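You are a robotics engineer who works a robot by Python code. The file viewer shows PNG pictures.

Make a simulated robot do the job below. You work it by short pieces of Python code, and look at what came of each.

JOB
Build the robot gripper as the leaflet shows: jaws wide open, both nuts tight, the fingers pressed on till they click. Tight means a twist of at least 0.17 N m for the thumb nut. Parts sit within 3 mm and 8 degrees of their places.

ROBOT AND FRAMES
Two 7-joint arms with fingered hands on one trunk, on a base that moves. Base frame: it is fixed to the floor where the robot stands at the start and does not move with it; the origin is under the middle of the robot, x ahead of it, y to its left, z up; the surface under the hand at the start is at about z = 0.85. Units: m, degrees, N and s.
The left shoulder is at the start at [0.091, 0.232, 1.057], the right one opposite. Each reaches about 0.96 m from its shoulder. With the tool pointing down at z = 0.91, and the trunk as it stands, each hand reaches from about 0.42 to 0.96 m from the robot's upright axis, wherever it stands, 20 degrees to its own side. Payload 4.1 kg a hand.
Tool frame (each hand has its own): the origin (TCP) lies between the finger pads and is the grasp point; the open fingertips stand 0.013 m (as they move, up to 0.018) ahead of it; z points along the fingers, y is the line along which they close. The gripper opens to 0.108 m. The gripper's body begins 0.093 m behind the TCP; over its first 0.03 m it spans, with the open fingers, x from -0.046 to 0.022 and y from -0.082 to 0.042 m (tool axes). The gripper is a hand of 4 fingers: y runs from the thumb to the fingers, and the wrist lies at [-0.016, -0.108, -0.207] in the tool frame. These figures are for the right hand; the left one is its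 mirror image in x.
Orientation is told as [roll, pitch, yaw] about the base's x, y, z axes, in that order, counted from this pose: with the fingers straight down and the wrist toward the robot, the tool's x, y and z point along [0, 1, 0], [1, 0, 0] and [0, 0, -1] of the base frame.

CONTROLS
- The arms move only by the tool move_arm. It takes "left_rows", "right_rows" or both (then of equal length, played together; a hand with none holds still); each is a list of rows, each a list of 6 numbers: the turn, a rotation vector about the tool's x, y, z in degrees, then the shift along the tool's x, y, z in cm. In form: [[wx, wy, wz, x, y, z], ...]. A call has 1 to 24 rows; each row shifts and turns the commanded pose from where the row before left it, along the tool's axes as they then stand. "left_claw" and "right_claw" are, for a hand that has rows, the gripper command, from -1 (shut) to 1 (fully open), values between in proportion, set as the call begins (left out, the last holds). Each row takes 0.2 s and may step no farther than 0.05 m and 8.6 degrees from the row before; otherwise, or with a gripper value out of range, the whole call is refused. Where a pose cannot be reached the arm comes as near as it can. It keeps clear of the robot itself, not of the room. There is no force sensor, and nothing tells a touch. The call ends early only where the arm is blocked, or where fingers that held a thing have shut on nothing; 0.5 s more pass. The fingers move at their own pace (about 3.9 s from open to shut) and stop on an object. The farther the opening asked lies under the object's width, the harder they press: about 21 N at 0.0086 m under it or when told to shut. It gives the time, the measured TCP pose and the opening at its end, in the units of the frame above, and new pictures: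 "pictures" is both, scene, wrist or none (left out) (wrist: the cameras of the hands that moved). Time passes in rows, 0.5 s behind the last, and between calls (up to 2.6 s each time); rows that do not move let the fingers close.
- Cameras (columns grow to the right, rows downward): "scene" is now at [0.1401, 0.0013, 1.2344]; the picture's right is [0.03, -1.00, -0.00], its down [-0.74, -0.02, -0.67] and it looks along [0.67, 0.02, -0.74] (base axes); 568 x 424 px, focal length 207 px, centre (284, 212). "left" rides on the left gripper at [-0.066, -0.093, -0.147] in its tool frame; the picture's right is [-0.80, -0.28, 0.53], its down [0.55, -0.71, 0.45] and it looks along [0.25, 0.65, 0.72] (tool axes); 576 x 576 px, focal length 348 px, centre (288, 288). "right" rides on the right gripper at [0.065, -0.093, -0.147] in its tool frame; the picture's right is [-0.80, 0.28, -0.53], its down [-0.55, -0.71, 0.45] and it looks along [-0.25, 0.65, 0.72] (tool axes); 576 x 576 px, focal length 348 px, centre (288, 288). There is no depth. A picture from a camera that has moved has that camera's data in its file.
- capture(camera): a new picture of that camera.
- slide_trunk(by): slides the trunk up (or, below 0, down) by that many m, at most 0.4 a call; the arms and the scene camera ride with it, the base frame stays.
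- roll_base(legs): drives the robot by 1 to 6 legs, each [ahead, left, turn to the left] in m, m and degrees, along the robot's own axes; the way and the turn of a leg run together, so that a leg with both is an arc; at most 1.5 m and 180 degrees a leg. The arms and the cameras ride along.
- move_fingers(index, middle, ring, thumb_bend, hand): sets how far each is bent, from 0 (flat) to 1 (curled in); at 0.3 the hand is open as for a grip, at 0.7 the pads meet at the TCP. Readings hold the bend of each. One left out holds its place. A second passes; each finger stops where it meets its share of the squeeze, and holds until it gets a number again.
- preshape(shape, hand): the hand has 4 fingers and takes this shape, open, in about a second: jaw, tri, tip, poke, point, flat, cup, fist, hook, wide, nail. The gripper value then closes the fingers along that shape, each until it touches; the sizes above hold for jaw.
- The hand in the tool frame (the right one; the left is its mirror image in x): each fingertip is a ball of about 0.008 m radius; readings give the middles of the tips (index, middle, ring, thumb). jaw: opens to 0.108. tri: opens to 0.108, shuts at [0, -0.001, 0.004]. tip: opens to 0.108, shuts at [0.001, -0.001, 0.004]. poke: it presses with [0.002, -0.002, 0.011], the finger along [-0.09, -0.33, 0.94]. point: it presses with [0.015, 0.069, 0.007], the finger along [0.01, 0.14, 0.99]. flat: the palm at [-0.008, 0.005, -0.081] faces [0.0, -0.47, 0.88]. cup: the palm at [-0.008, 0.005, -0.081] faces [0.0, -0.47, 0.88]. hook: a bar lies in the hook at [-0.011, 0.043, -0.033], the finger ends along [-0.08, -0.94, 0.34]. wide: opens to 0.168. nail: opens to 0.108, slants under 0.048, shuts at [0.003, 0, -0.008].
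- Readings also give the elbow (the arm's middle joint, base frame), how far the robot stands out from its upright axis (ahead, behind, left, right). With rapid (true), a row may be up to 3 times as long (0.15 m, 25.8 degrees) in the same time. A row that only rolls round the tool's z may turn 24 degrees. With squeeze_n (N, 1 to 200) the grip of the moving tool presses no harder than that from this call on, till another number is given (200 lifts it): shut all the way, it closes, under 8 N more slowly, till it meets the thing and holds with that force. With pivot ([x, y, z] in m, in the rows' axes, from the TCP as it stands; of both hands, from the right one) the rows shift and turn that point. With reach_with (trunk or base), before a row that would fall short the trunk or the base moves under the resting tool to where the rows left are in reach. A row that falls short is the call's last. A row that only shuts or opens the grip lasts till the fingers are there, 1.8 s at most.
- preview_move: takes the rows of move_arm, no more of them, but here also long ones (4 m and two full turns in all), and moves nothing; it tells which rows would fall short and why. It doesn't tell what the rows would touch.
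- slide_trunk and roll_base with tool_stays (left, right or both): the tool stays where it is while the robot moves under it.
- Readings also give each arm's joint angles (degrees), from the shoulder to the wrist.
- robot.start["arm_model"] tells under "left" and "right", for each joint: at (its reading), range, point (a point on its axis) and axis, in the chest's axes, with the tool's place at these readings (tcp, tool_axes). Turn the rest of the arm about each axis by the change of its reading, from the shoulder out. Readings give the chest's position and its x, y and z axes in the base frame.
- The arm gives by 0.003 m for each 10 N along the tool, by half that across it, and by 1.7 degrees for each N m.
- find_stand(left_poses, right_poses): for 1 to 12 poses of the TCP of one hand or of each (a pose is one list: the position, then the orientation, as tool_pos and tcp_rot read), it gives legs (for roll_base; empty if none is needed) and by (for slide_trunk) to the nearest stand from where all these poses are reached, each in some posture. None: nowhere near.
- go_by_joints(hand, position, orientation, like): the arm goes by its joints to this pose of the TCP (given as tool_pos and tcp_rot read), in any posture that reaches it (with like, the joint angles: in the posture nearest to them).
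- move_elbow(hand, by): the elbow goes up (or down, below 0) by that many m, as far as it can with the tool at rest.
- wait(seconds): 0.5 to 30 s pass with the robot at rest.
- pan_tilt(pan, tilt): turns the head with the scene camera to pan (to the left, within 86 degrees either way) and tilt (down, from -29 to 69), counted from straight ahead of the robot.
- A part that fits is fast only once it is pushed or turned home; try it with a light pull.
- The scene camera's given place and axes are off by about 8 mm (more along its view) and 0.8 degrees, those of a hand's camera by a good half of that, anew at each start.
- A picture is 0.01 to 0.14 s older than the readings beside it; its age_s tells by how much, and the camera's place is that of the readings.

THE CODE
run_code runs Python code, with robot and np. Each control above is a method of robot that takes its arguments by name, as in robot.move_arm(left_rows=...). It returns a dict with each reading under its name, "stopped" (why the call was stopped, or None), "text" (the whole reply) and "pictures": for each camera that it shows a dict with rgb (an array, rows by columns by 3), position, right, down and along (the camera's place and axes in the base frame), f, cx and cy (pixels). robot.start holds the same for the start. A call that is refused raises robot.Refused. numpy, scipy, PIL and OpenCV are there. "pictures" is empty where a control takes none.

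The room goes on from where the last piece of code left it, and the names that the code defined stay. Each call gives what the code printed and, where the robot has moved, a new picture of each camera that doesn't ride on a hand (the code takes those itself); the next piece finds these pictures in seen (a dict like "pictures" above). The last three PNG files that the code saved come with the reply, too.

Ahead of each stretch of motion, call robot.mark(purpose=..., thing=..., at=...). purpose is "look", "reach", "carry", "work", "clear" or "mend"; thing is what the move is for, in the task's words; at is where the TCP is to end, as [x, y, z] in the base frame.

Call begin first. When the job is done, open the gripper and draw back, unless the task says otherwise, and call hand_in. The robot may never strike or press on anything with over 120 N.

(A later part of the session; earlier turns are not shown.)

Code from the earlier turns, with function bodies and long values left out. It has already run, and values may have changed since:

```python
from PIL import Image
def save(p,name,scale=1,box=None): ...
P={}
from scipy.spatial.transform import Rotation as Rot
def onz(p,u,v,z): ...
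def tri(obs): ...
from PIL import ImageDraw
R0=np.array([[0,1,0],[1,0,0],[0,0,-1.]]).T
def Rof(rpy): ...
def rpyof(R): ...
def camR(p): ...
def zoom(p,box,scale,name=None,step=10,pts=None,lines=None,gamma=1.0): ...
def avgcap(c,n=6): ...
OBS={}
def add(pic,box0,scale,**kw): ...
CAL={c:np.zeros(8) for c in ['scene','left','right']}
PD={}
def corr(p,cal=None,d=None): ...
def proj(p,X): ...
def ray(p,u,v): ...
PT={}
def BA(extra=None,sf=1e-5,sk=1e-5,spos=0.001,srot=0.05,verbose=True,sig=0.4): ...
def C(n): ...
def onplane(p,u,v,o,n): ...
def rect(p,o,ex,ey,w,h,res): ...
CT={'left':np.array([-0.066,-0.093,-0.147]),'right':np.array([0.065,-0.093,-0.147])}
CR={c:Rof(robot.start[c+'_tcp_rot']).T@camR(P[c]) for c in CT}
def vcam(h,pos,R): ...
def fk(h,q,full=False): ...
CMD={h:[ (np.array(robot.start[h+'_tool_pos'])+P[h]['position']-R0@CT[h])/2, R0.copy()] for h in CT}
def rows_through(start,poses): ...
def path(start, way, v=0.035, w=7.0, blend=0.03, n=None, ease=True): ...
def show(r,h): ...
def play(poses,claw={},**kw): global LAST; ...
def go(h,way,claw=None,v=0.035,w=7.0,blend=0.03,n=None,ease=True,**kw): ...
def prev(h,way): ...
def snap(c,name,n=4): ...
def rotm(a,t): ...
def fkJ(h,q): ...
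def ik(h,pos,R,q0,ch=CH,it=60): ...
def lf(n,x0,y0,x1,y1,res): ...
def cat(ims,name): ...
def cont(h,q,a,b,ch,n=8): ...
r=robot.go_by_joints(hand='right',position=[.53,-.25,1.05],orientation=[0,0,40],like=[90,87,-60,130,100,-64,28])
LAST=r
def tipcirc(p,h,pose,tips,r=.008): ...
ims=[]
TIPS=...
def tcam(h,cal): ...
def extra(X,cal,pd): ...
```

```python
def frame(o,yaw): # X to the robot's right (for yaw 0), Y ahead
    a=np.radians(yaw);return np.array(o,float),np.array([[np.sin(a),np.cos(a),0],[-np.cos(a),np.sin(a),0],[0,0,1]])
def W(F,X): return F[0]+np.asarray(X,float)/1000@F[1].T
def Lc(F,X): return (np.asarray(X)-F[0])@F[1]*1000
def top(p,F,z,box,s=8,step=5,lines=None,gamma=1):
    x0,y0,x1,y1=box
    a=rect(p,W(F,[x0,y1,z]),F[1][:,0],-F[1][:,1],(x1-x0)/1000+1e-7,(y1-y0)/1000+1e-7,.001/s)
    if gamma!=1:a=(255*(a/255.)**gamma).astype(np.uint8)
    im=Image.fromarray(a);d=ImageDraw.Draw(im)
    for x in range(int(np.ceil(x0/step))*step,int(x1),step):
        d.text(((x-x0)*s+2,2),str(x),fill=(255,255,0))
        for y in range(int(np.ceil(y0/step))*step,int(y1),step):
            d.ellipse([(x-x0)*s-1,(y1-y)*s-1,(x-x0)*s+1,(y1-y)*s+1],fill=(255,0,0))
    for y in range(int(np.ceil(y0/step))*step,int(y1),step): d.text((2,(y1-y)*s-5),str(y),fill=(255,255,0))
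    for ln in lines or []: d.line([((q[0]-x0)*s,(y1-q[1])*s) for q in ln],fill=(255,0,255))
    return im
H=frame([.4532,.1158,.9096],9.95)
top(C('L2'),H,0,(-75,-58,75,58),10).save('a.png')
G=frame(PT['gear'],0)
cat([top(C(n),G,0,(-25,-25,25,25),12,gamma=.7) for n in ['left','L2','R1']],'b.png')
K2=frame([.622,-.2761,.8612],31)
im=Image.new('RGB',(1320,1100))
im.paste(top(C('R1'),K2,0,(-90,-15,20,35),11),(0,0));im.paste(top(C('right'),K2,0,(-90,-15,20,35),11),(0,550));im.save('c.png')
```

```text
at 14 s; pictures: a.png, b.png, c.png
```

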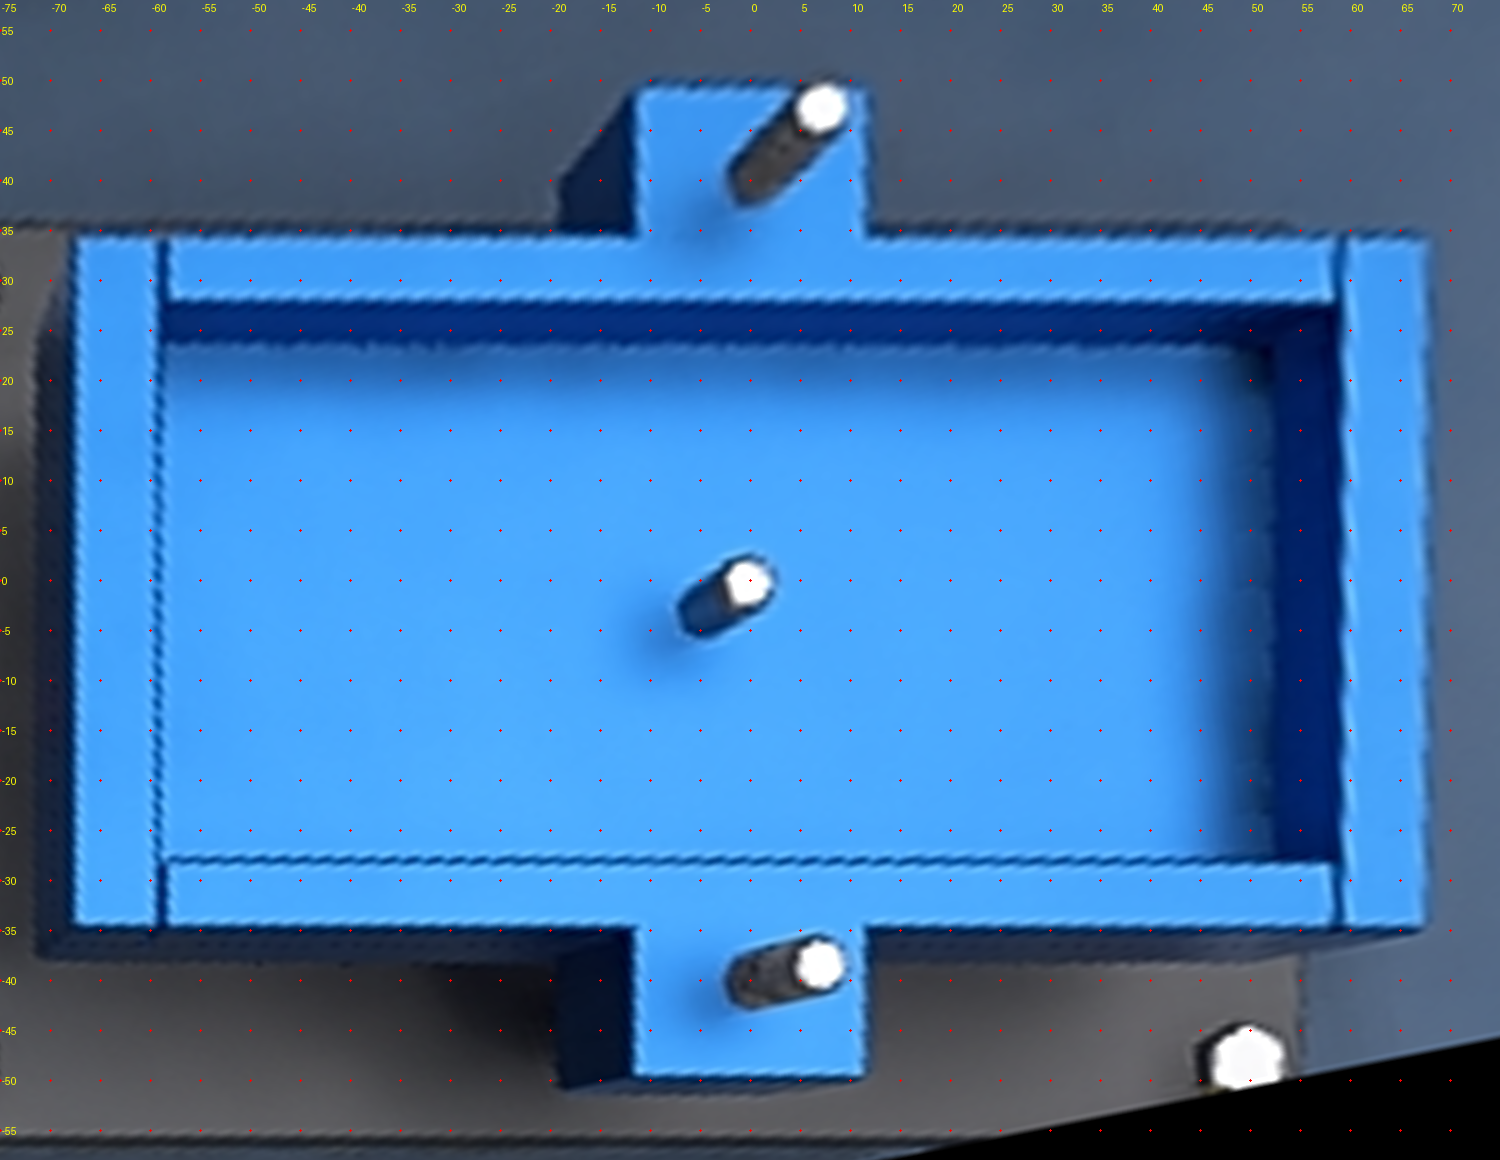

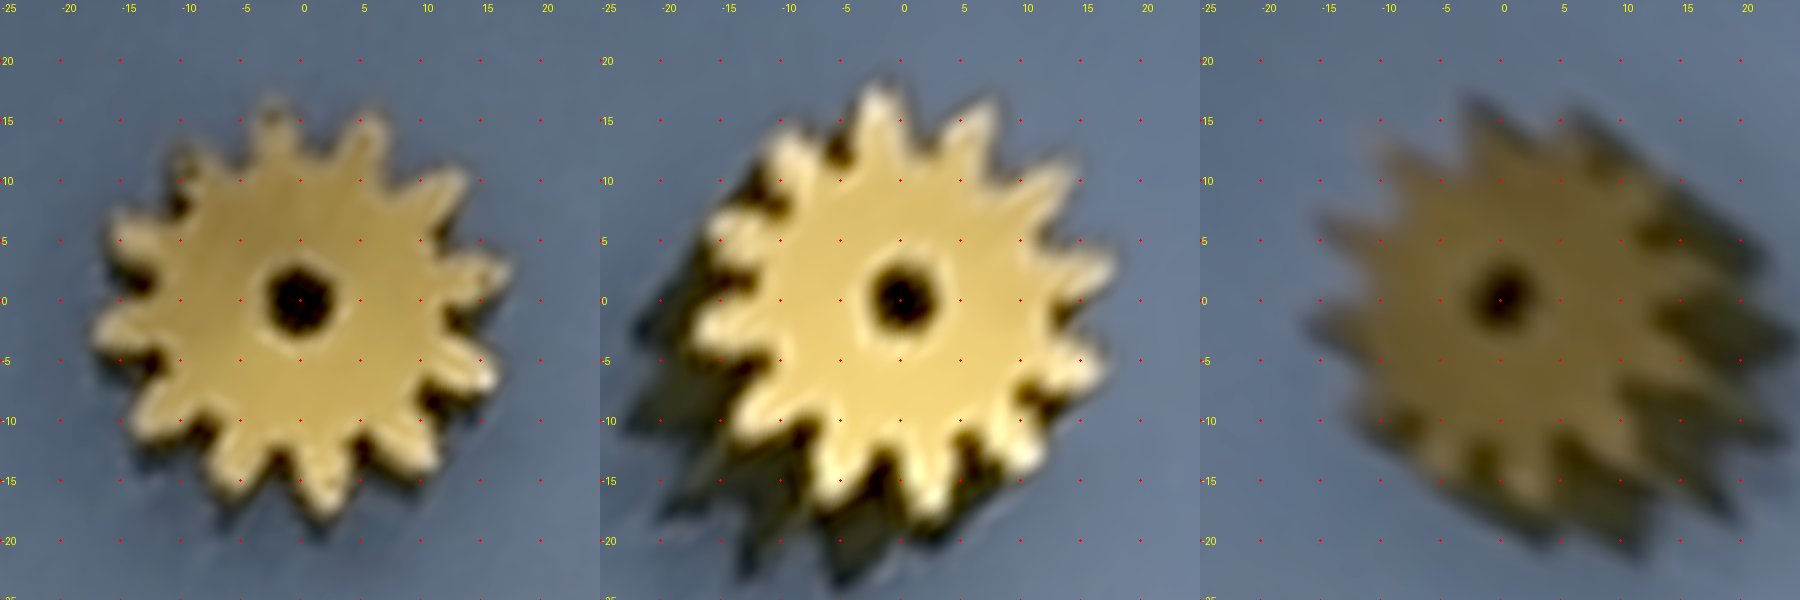

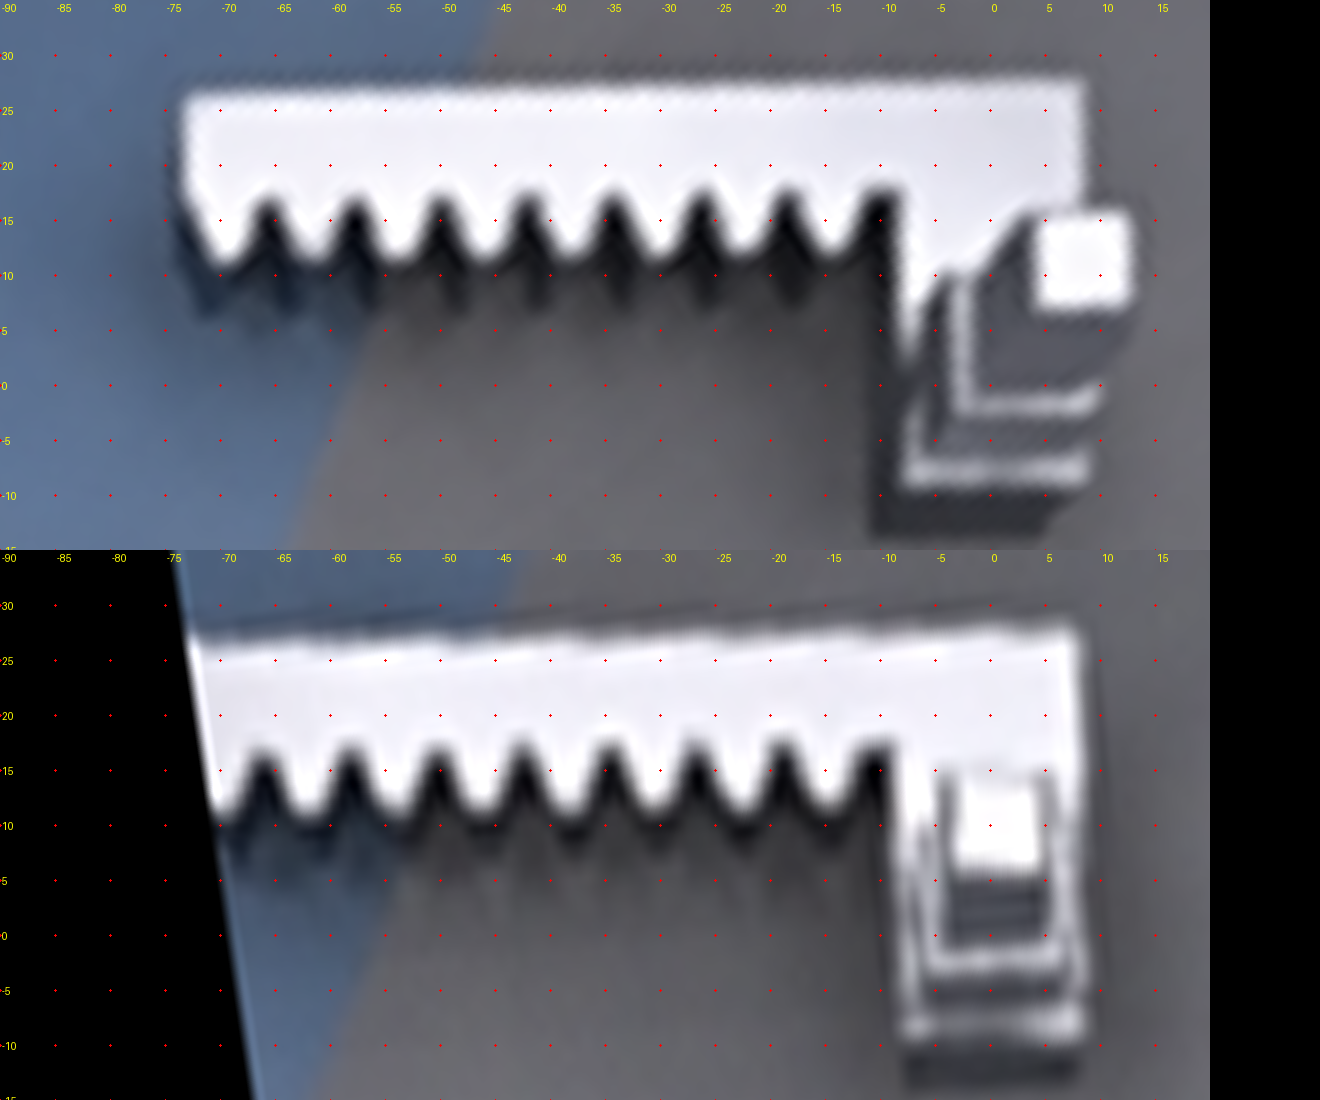

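```python
robot.mark(purpose="reach",thing="gear",at=[.599,.0025,.862])
r=go('left',[([.52,.06,.965],Rof([0,0,-15])),([.597,.0015,.892],Rof([0,0,-7]))],claw=-0.1)
print(r['left_fingertips'])
snap('left','L3');snap('right','R2')
zoom(P['L3'],(0,0,576,576),3,'a.png',step=20,pts=proj(C('L3'),[PT[k] for k in ['gear','r1top','hFR','bFR','r2top']]))
zoom(P['R2'],(80,80,240,240),6,'b.png',lines=tipcirc(C('R1'),'left',CMD['left'],r['left_fingertips']),gamma=.7)
```

```text
left t 16.8 pos [0.5947, 0.0015, 0.8944] rot [0.0, 0.2, -7.1] err mm [-2.3  0.   2.4] cmd rot [ 0.  0. -7.] gap 0.0493 q [81.6, 41.3, -68.4, 123.7, 53.9, -92.4, 89.6] stopped None
[[0.0002, 0.0328, 0.0037], [0.009, -0.0039, -0.0503], [0.0277, -0.0078, -0.0599], [0.0035, -0.0316, 0.0032]]
L3 cam-derived tool err mm [-0.4  0.7  2.4] deg [-0.07  0.12 -0.12]
R2 cam-derived tool err mm [ 0.1 -1.4  0.7] deg [0.2  0.19 0.04]
at 17 s; pictures: scene, a.png, b.png
```

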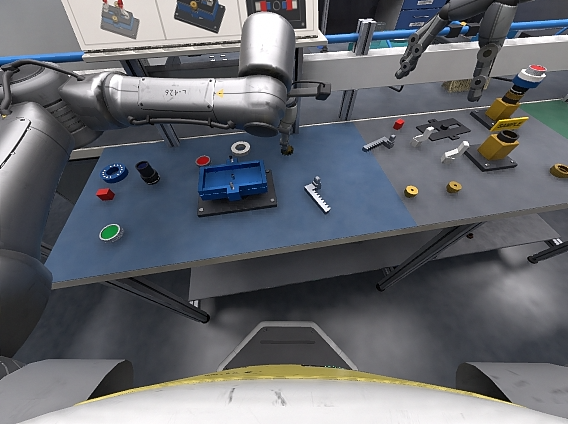

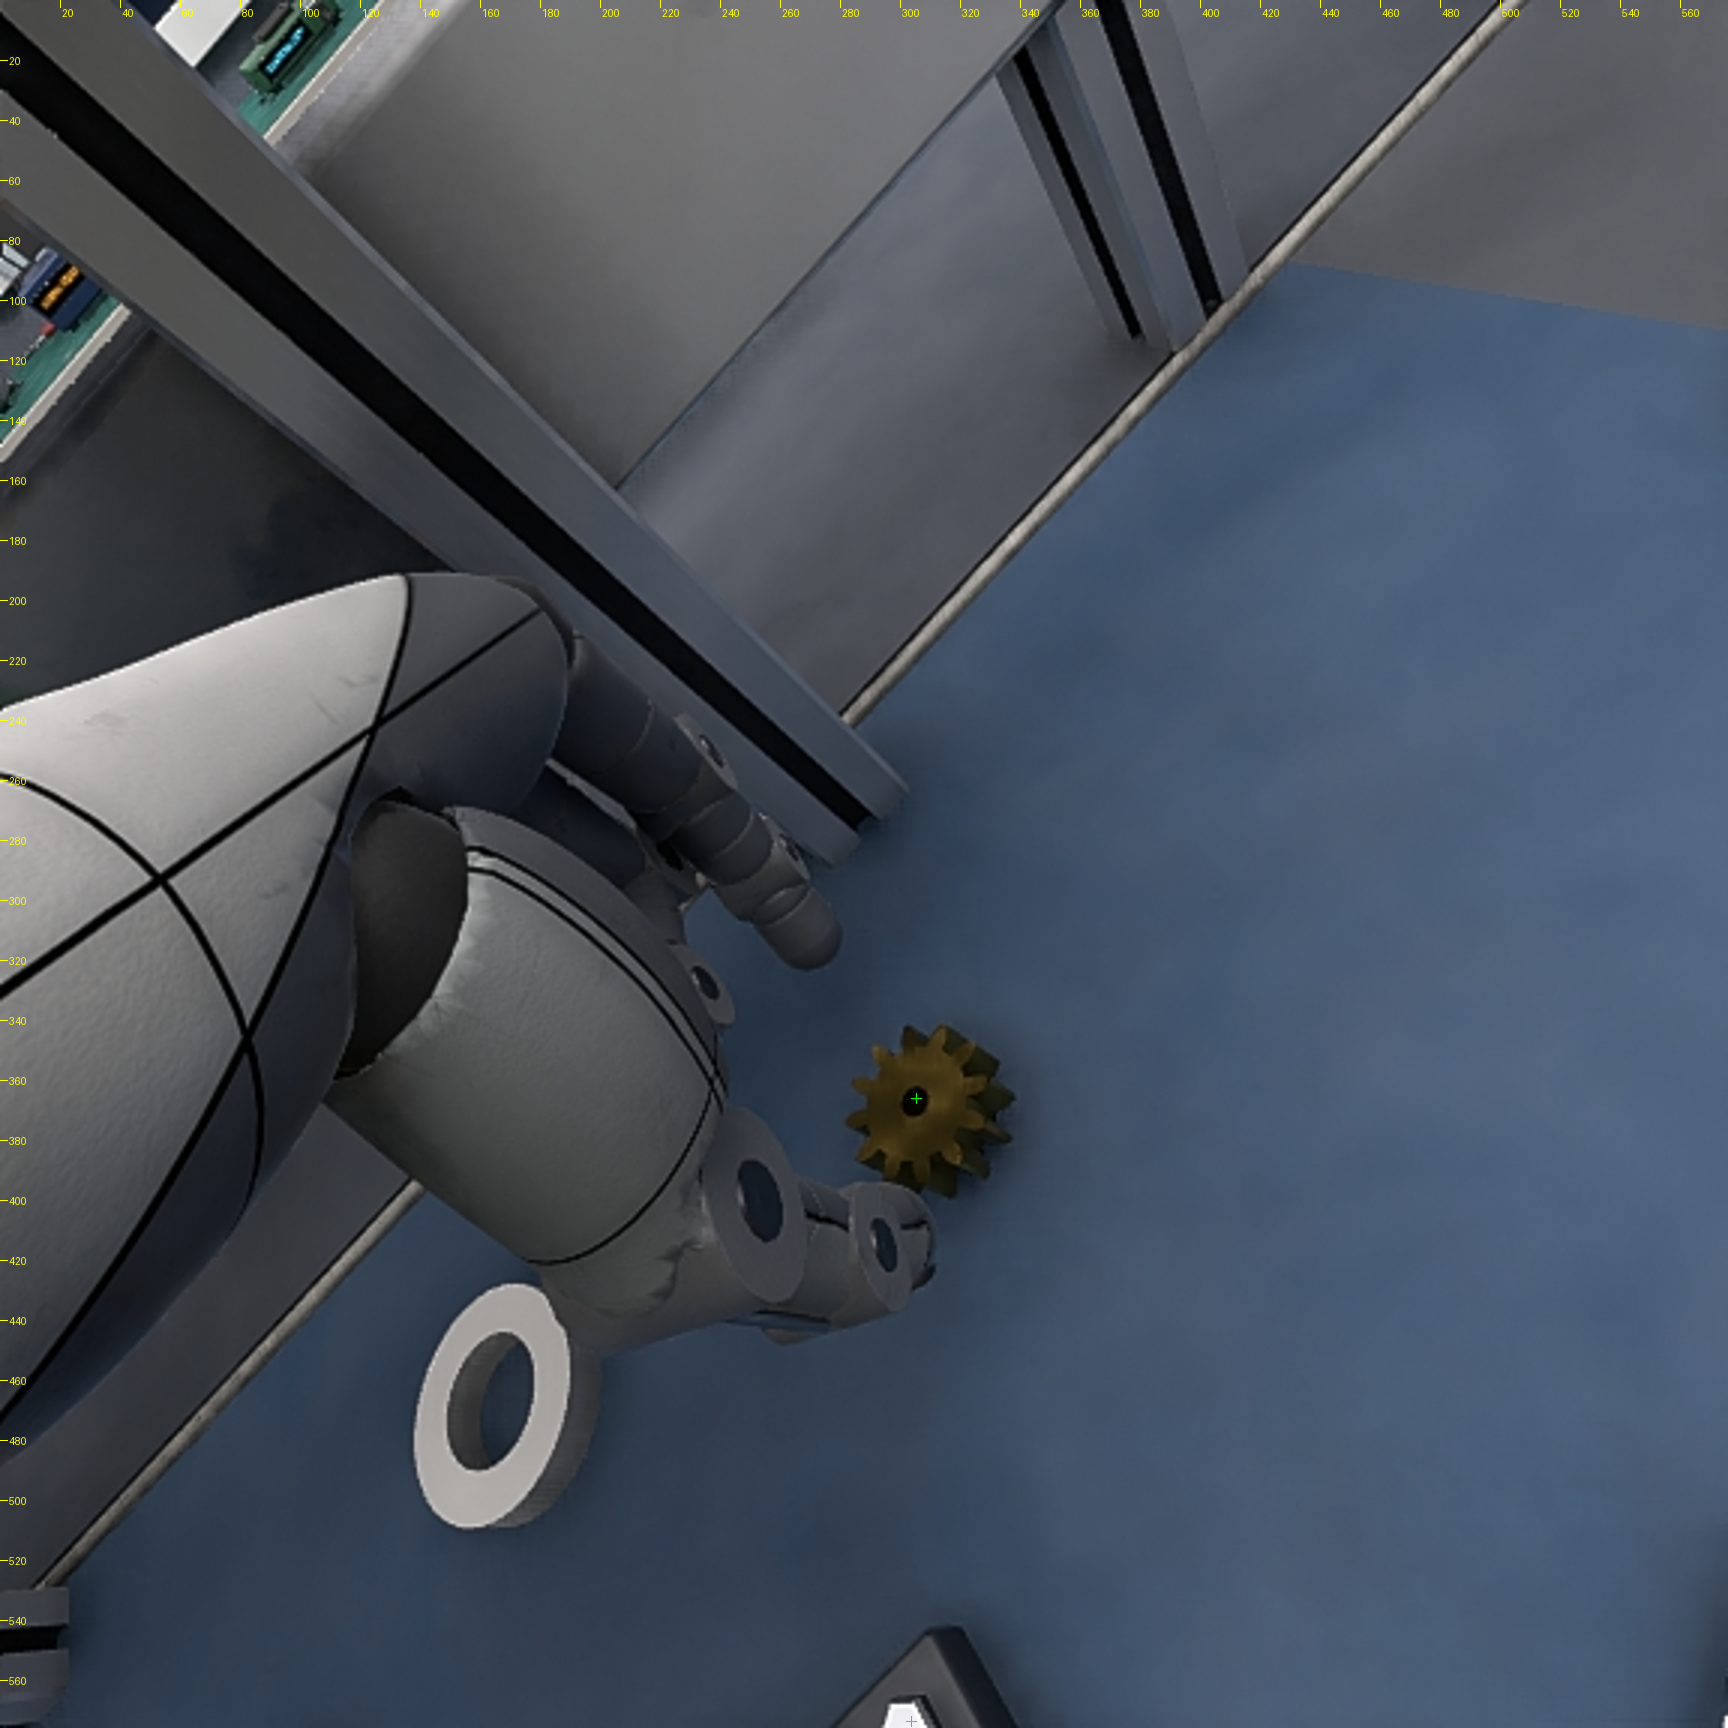

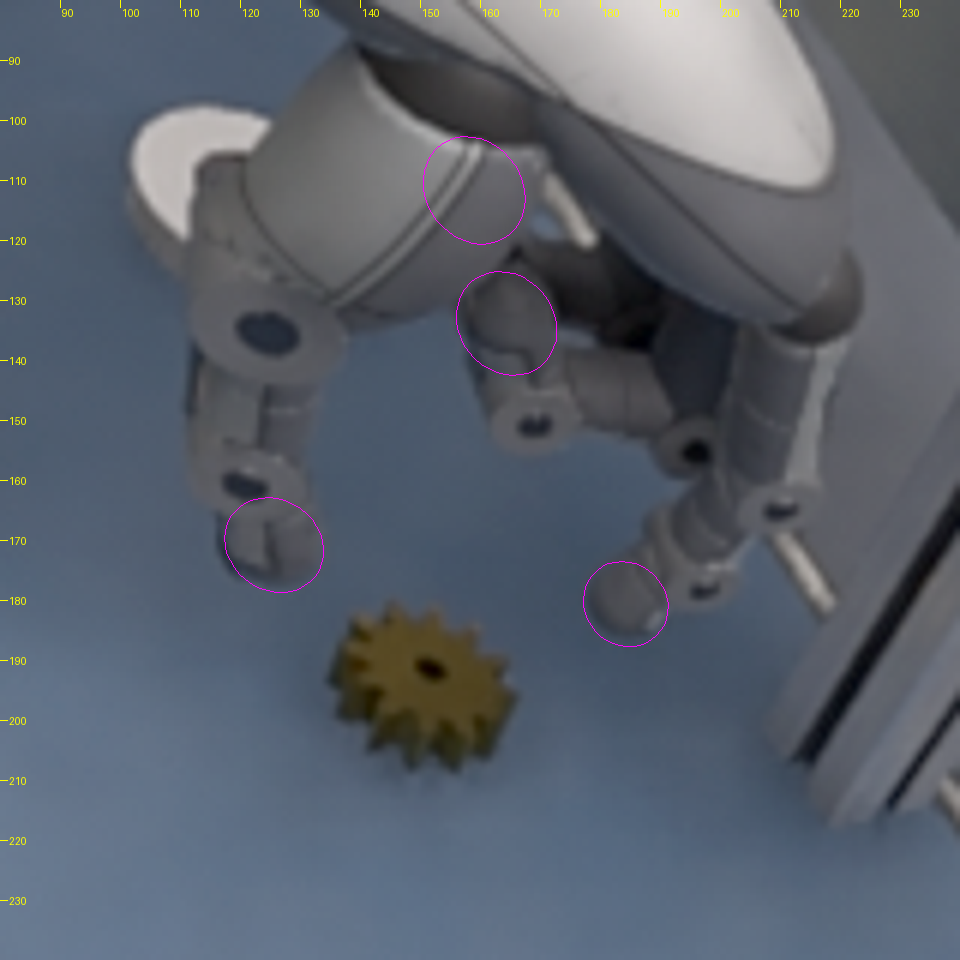

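```python
add('L3',(0,0),3,gear=(915,1102))
r=go('left',[([.5987,.0012,.8625],Rof([0,0,-4]))],v=.015)
print(r['left_fingertips'])
snap('left','L4');snap('right','R3')
cat([zoom(P['L4'],(220,280,380,440),6,pts=proj(C('L4'),[PT['gear']]),gamma=.6),zoom(P['R3'],(100,130,220,250),8,gamma=.6)],'a.png')
```

```text
left t 18.0 pos [0.5961, 0.0022, 0.865] rot [0.1, 0.0, -4.0] err mm [-2.6  1.   2.5] cmd rot [ 0.  0. -4.] gap 0.0493 q [79.2, 39.8, -70.8, 123.3, 49.8, -93.5, 93.0] stopped None
[[0.0002, 0.0328, 0.0037], [0.009, -0.0039, -0.0503], [0.0277, -0.0078, -0.0599], [0.0035, -0.0316, 0.0032]]
L4 cam-derived tool err mm [-0.8  2.6  1.4] deg [-0.03 -0.12 -0.06]
R3 cam-derived tool err mm [ 0.1 -1.3  0.7] deg [0.19 0.19 0.04]
at 18 s; pictures: scene, a.png
```

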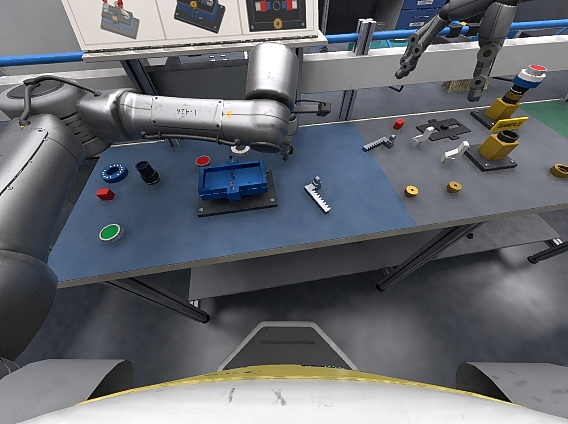

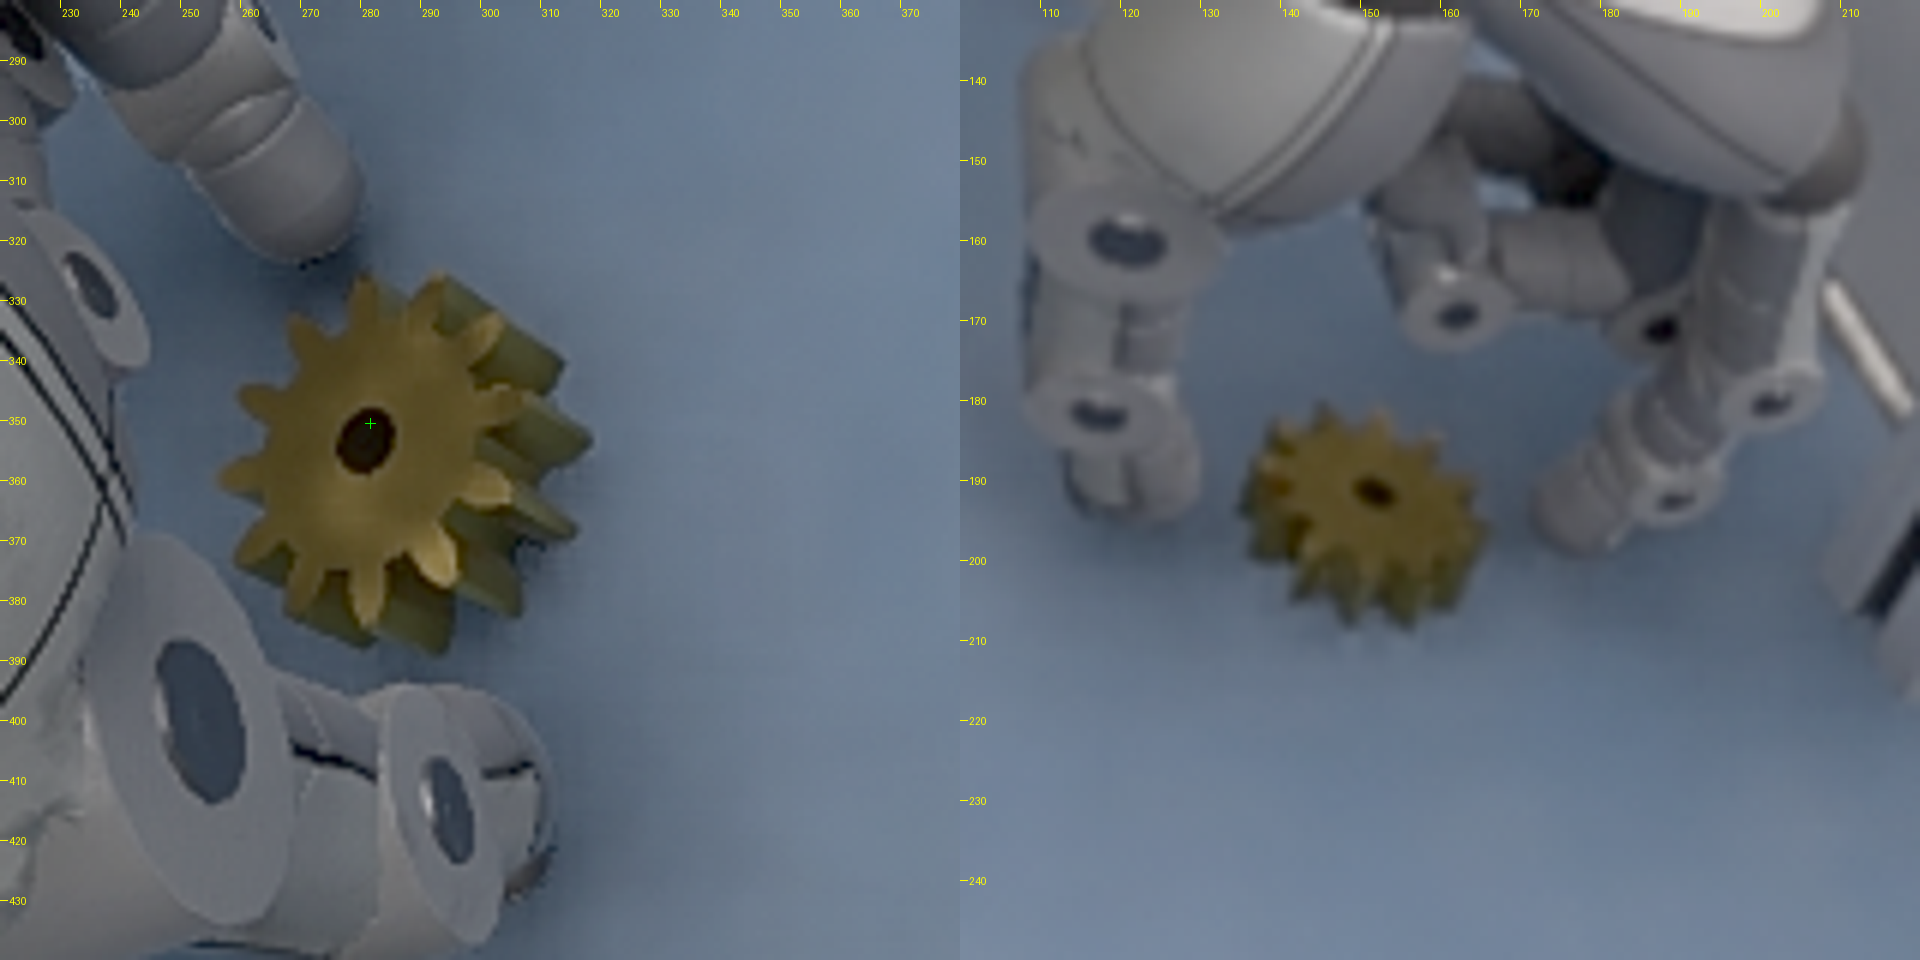

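```python
def TC(n):
    # picture with its camera placed in an upright hand frame (x ahead=tool y, y left=tool x, z up)
    h=P[n]['cam'];v=vcam(h,[0,0,0],R0);v['rgb']=P[n]['rgb'];return v
Z=frame([0,0,0],0)
for z in [-.002,-.0033,-.005]: print(onz(TC('L4'),281,353.2,z)*1000)
tips=[R0@np.array(t) for t in LAST['left_fingertips']]
th=np.linspace(0,2*np.pi,40)
def circ(c,r): return np.c_[c[0]+r*np.cos(th),c[1]+r*np.sin(th)]
top(TC('L4'),Z,-3.3,(-30,-45,30,45),11,lines=[circ(Lc(Z,tips[i]),8) for i in(0,3)],gamma=.6).save('a.png')
```

```text
[-0.2411 -0.612  -2.    ]
[ 0.604  -0.0097 -3.3   ]
[ 1.709   0.7779 -5.    ]
at 18 s; pictures: a.png
```

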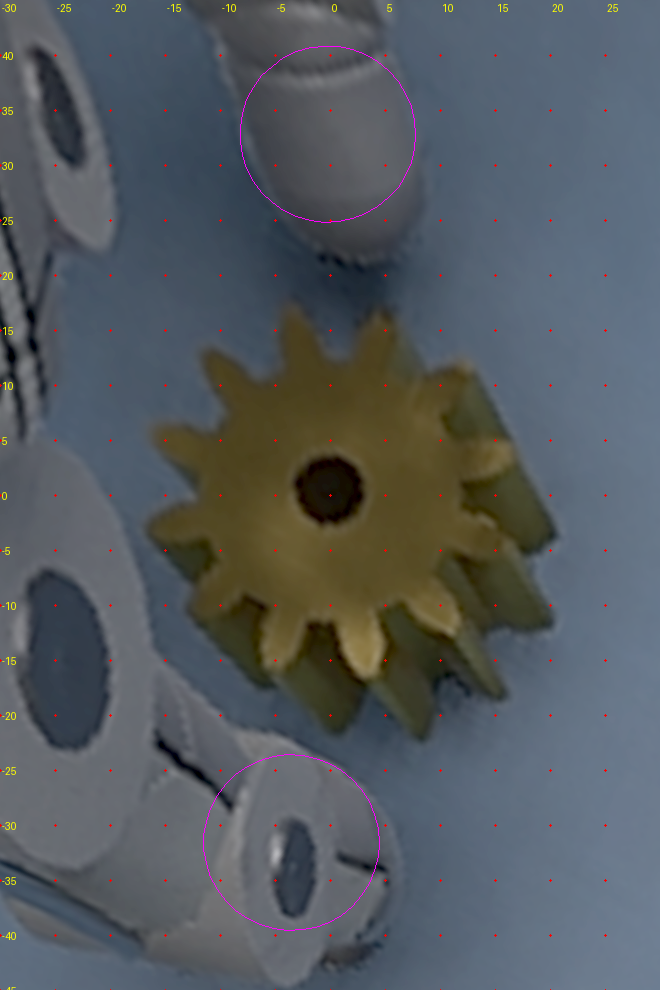

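```python
def rel(h,d=(0,0,0),yaw=0,rv=None):
    R=CMD[h][1]
    if rv is not None: R=Rot.from_rotvec(rv,degrees=True).as_matrix()@R
    return (CMD[h][0]+np.array(d,float)/1000,Rot.from_euler('z',yaw,degrees=True).as_matrix()@R)
def grip(h,claw,n=1,**kw):
    r=play({h:[tuple(CMD[h])]*n},{h:claw},**kw);print('tips',(np.array(r[h+'_fingertips'])*1000).round(1).tolist(),r[h+'_bend']);return r
r=go('left',[rel('left',(0,-1.2,-2.2))])
r=grip('left',-1,squeeze_n=10)
snap('left','L5');snap('right','R3')
cat([zoom(P['L5'],(220,280,380,440),6,gamma=.6),zoom(P['R3'],(100,130,220,250),8,gamma=.6)],'a.png')
```

```text
left t 18.6 pos [0.5966, 0.002, 0.8621] rot [0.1, -0.1, -4.0] err mm [-2.1  2.   1.8] cmd rot [ 0.  0. -4.] gap 0.0493 q [79.1, 39.6, -71.0, 123.2, 49.5, -93.5, 93.1] stopped None
left t 20.7 pos [0.5965, 0.0018, 0.8625] rot [0.0, -0.1, -4.0] err mm [-2.2  1.8  2.2] cmd rot [ 0.  0. -4.] gap 0.0262 q [79.1, 39.6, -71.0, 123.2, 49.4, -93.5, 93.1] stopped None
tips [[0.3, 19.1, 3.5], [9.3, -3.8, -56.1], [27.0, -7.4, -65.3], [1.2, -22.0, 3.3]] [0.6, 0.97, 0.99, 0.6]
L5 cam-derived tool err mm [-0.3  1.8  2.8] deg [ 0.05 -0.29 -0.11]
R3 cam-derived tool err mm [-0.  -1.3  0.8] deg [0.19 0.18 0.04]
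at 21 s; pictures: scene, a.png
```

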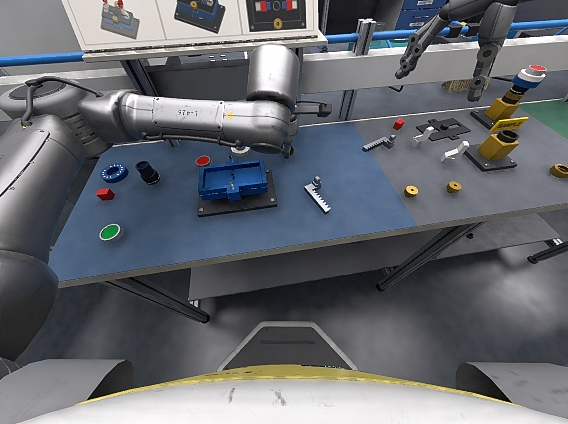

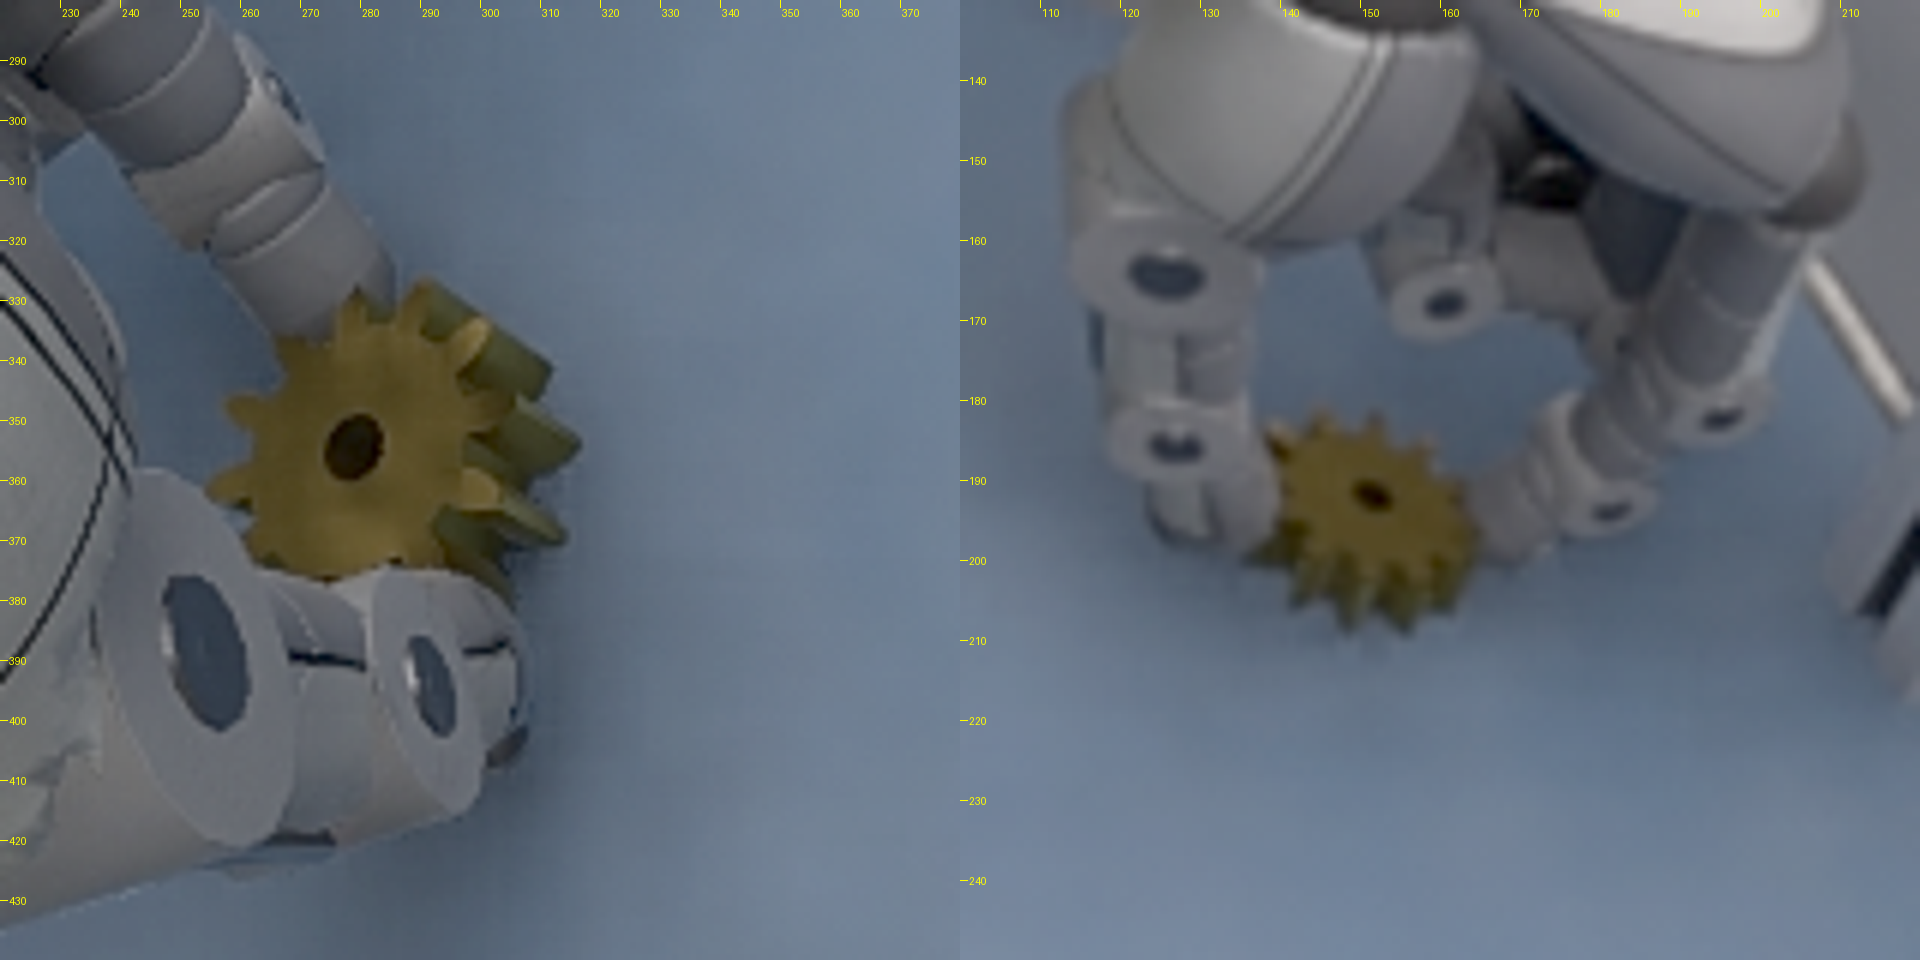

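```python
CMD['left'][0]+=np.array([-.0015,.0018,.0022])  # rebase the tracked command on the readings
def both(wl,wr,cl=None,cr=None,v=.03,w=7,**kw):
    n=max(len(path(CMD['left'],wl,v,w)),len(path(CMD['right'],wr,v,w)))
    return play({'left':path(CMD['left'],wl,v,w,n=n),'right':path(CMD['right'],wr,v,w,n=n)},{'left':cl,'right':cr},**kw)
Y=lambda y:Rof([0,0,y])
robot.mark(purpose="carry",thing="gear",at=[.4532,.1158,.910])
r=robot.preshape(shape='tip',hand='right');LAST=r
r=both([([.592,.004,.895],Y(-5)),([.52,.06,.958],Y(-30)),([.457,.113,.958],Y(-59)),([.4542,.1152,.928],Y(-59))],[([.47,-.075,.955],Y(31))],cr=-0.4)
print(r['left_fingertips'],r['right_fingertips'])
snap('left','L6');snap('right','R4')
HP=['studF','studN','pin','hFR','hNR','hNL','hFL','bNR','bFR','bNL','bFL','r1top','redcap','ring']
zoom(P['L6'],(0,0,576,576),3,'a.png',step=20,pts=proj(C('L6'),[PT[k] for k in HP]),gamma=.7)
zoom(P['R4'],(0,0,576,576),3,'b.png',step=20,pts=proj(C('R4'),[PT[k] for k in HP]),gamma=.7)
```

```text
time_s: 25.6
left_tool_pos: [0.4643, 0.1103, 0.9714]
left_tcp_rot: [0.6, -0.6, -54.9]
left_finger_gap: 0.0263
left_shape: tip
left_bend: [0.6, 1.0, 1.0, 0.6]
left_fingertips: [[0.0003, 0.0191, 0.0035], [0.009, -0.0028, -0.0633], [0.0265, -0.0036, -0.0715], [0.0012, -0.022, 0.0033]]
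left_joint angles: [55.8, 44.5, -15.4, 144.0, 83.7, -103.0, 37.1]
left_elbow: [0.3866, 0.447, 0.9334]
right_tool_pos: [0.4851, -0.1159, 0.9788]
right_tcp_rot: [0.1, 0.1, 33.3]
right_finger_gap: 0.0322
right_shape: tip
right_bend: [0.58, 0.93, 0.95, 0.59]
right_fingertips: [[-0.0004, 0.0241, 0.0041], [-0.0102, -0.0039, -0.0503], [-0.0269, -0.0084, -0.0596], [-0.0022, -0.025, 0.0033]]
right_joint angles: [58.6, 40.1, -18.3, 144.3, 73.1, -115.3, 55.9]
right_elbow: [0.4102, -0.4179, 0.9331]
right hand out of reach, approached as far as the arm can: row 10 (row 10: joint 4, 6 at its end (1 is at the shoulder); short by 0.02 m and 1.0 degrees)
left joints allow a turn about the tool's z of: [220.0, 0.0]
right joints allow a turn about the tool's z of: [0.0, -230.0]
trunk travel left (down, up): [-0.54, 0.4]
robot x, y, heading: [0.001, 0.0029, 0.1]
stands out: [0.543, 0.289, 0.528, 0.498]
chest position: [0.0036, -0.0008, 1.0336]
chest axes: [[1.0, 0.0001, -0.0038], [-0.0001, 1.0, 0.0], [0.0038, 0.0, 1.0]]
head pan, tilt: [0.0, 54.9]
stopped in row 11 (left hand): the arm was blocked; the commanded pose is now the measured one
left t 25.6 pos [0.4643, 0.1103, 0.9714] rot [0.6, -0.6, -54.9] err mm [10.1 -4.9 43.4] cmd rot [  0.   0. -59.] gap 0.0263 q [55.8, 44.5, -15.4, 144.0, 83.7, -103.0, 37.1] stopped stopped in row 11 (left hand): the arm was blocked; the commanded pose is now the measured one
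right t 25.6 pos [0.4851, -0.1159, 0.9788] rot [0.1, 0.1, 33.3] err mm [ 15.1 -40.9  23.8] cmd rot [ 0.  0. 31.] gap 0.0322 q [58.6, 40.1, -18.3, 144.3, 73.1, -115.3, 55.9] stopped stopped in row 11 (left hand): the arm was blocked; the commanded pose is now the measured one
[[0.0003, 0.0191, 0.0035], [0.009, -0.0028, -0.0633], [0.0265, -0.0036, -0.0715], [0.0012, -0.022, 0.0033]] [[-0.0004, 0.0241, 0.0041], [-0.0102, -0.0039, -0.0503], [-0.0269, -0.0084, -0.0596], [-0.0022, -0.025, 0.0033]]
L6 cam-derived tool err mm [12.7 -5.6 43.5] deg [-0.2  -0.95  3.93]
R4 cam-derived tool err mm [ 13.9 -39.8  24.9] deg [-0.02  0.12  2.22]
at 26 s; pictures: scene, a.png, b.png
```

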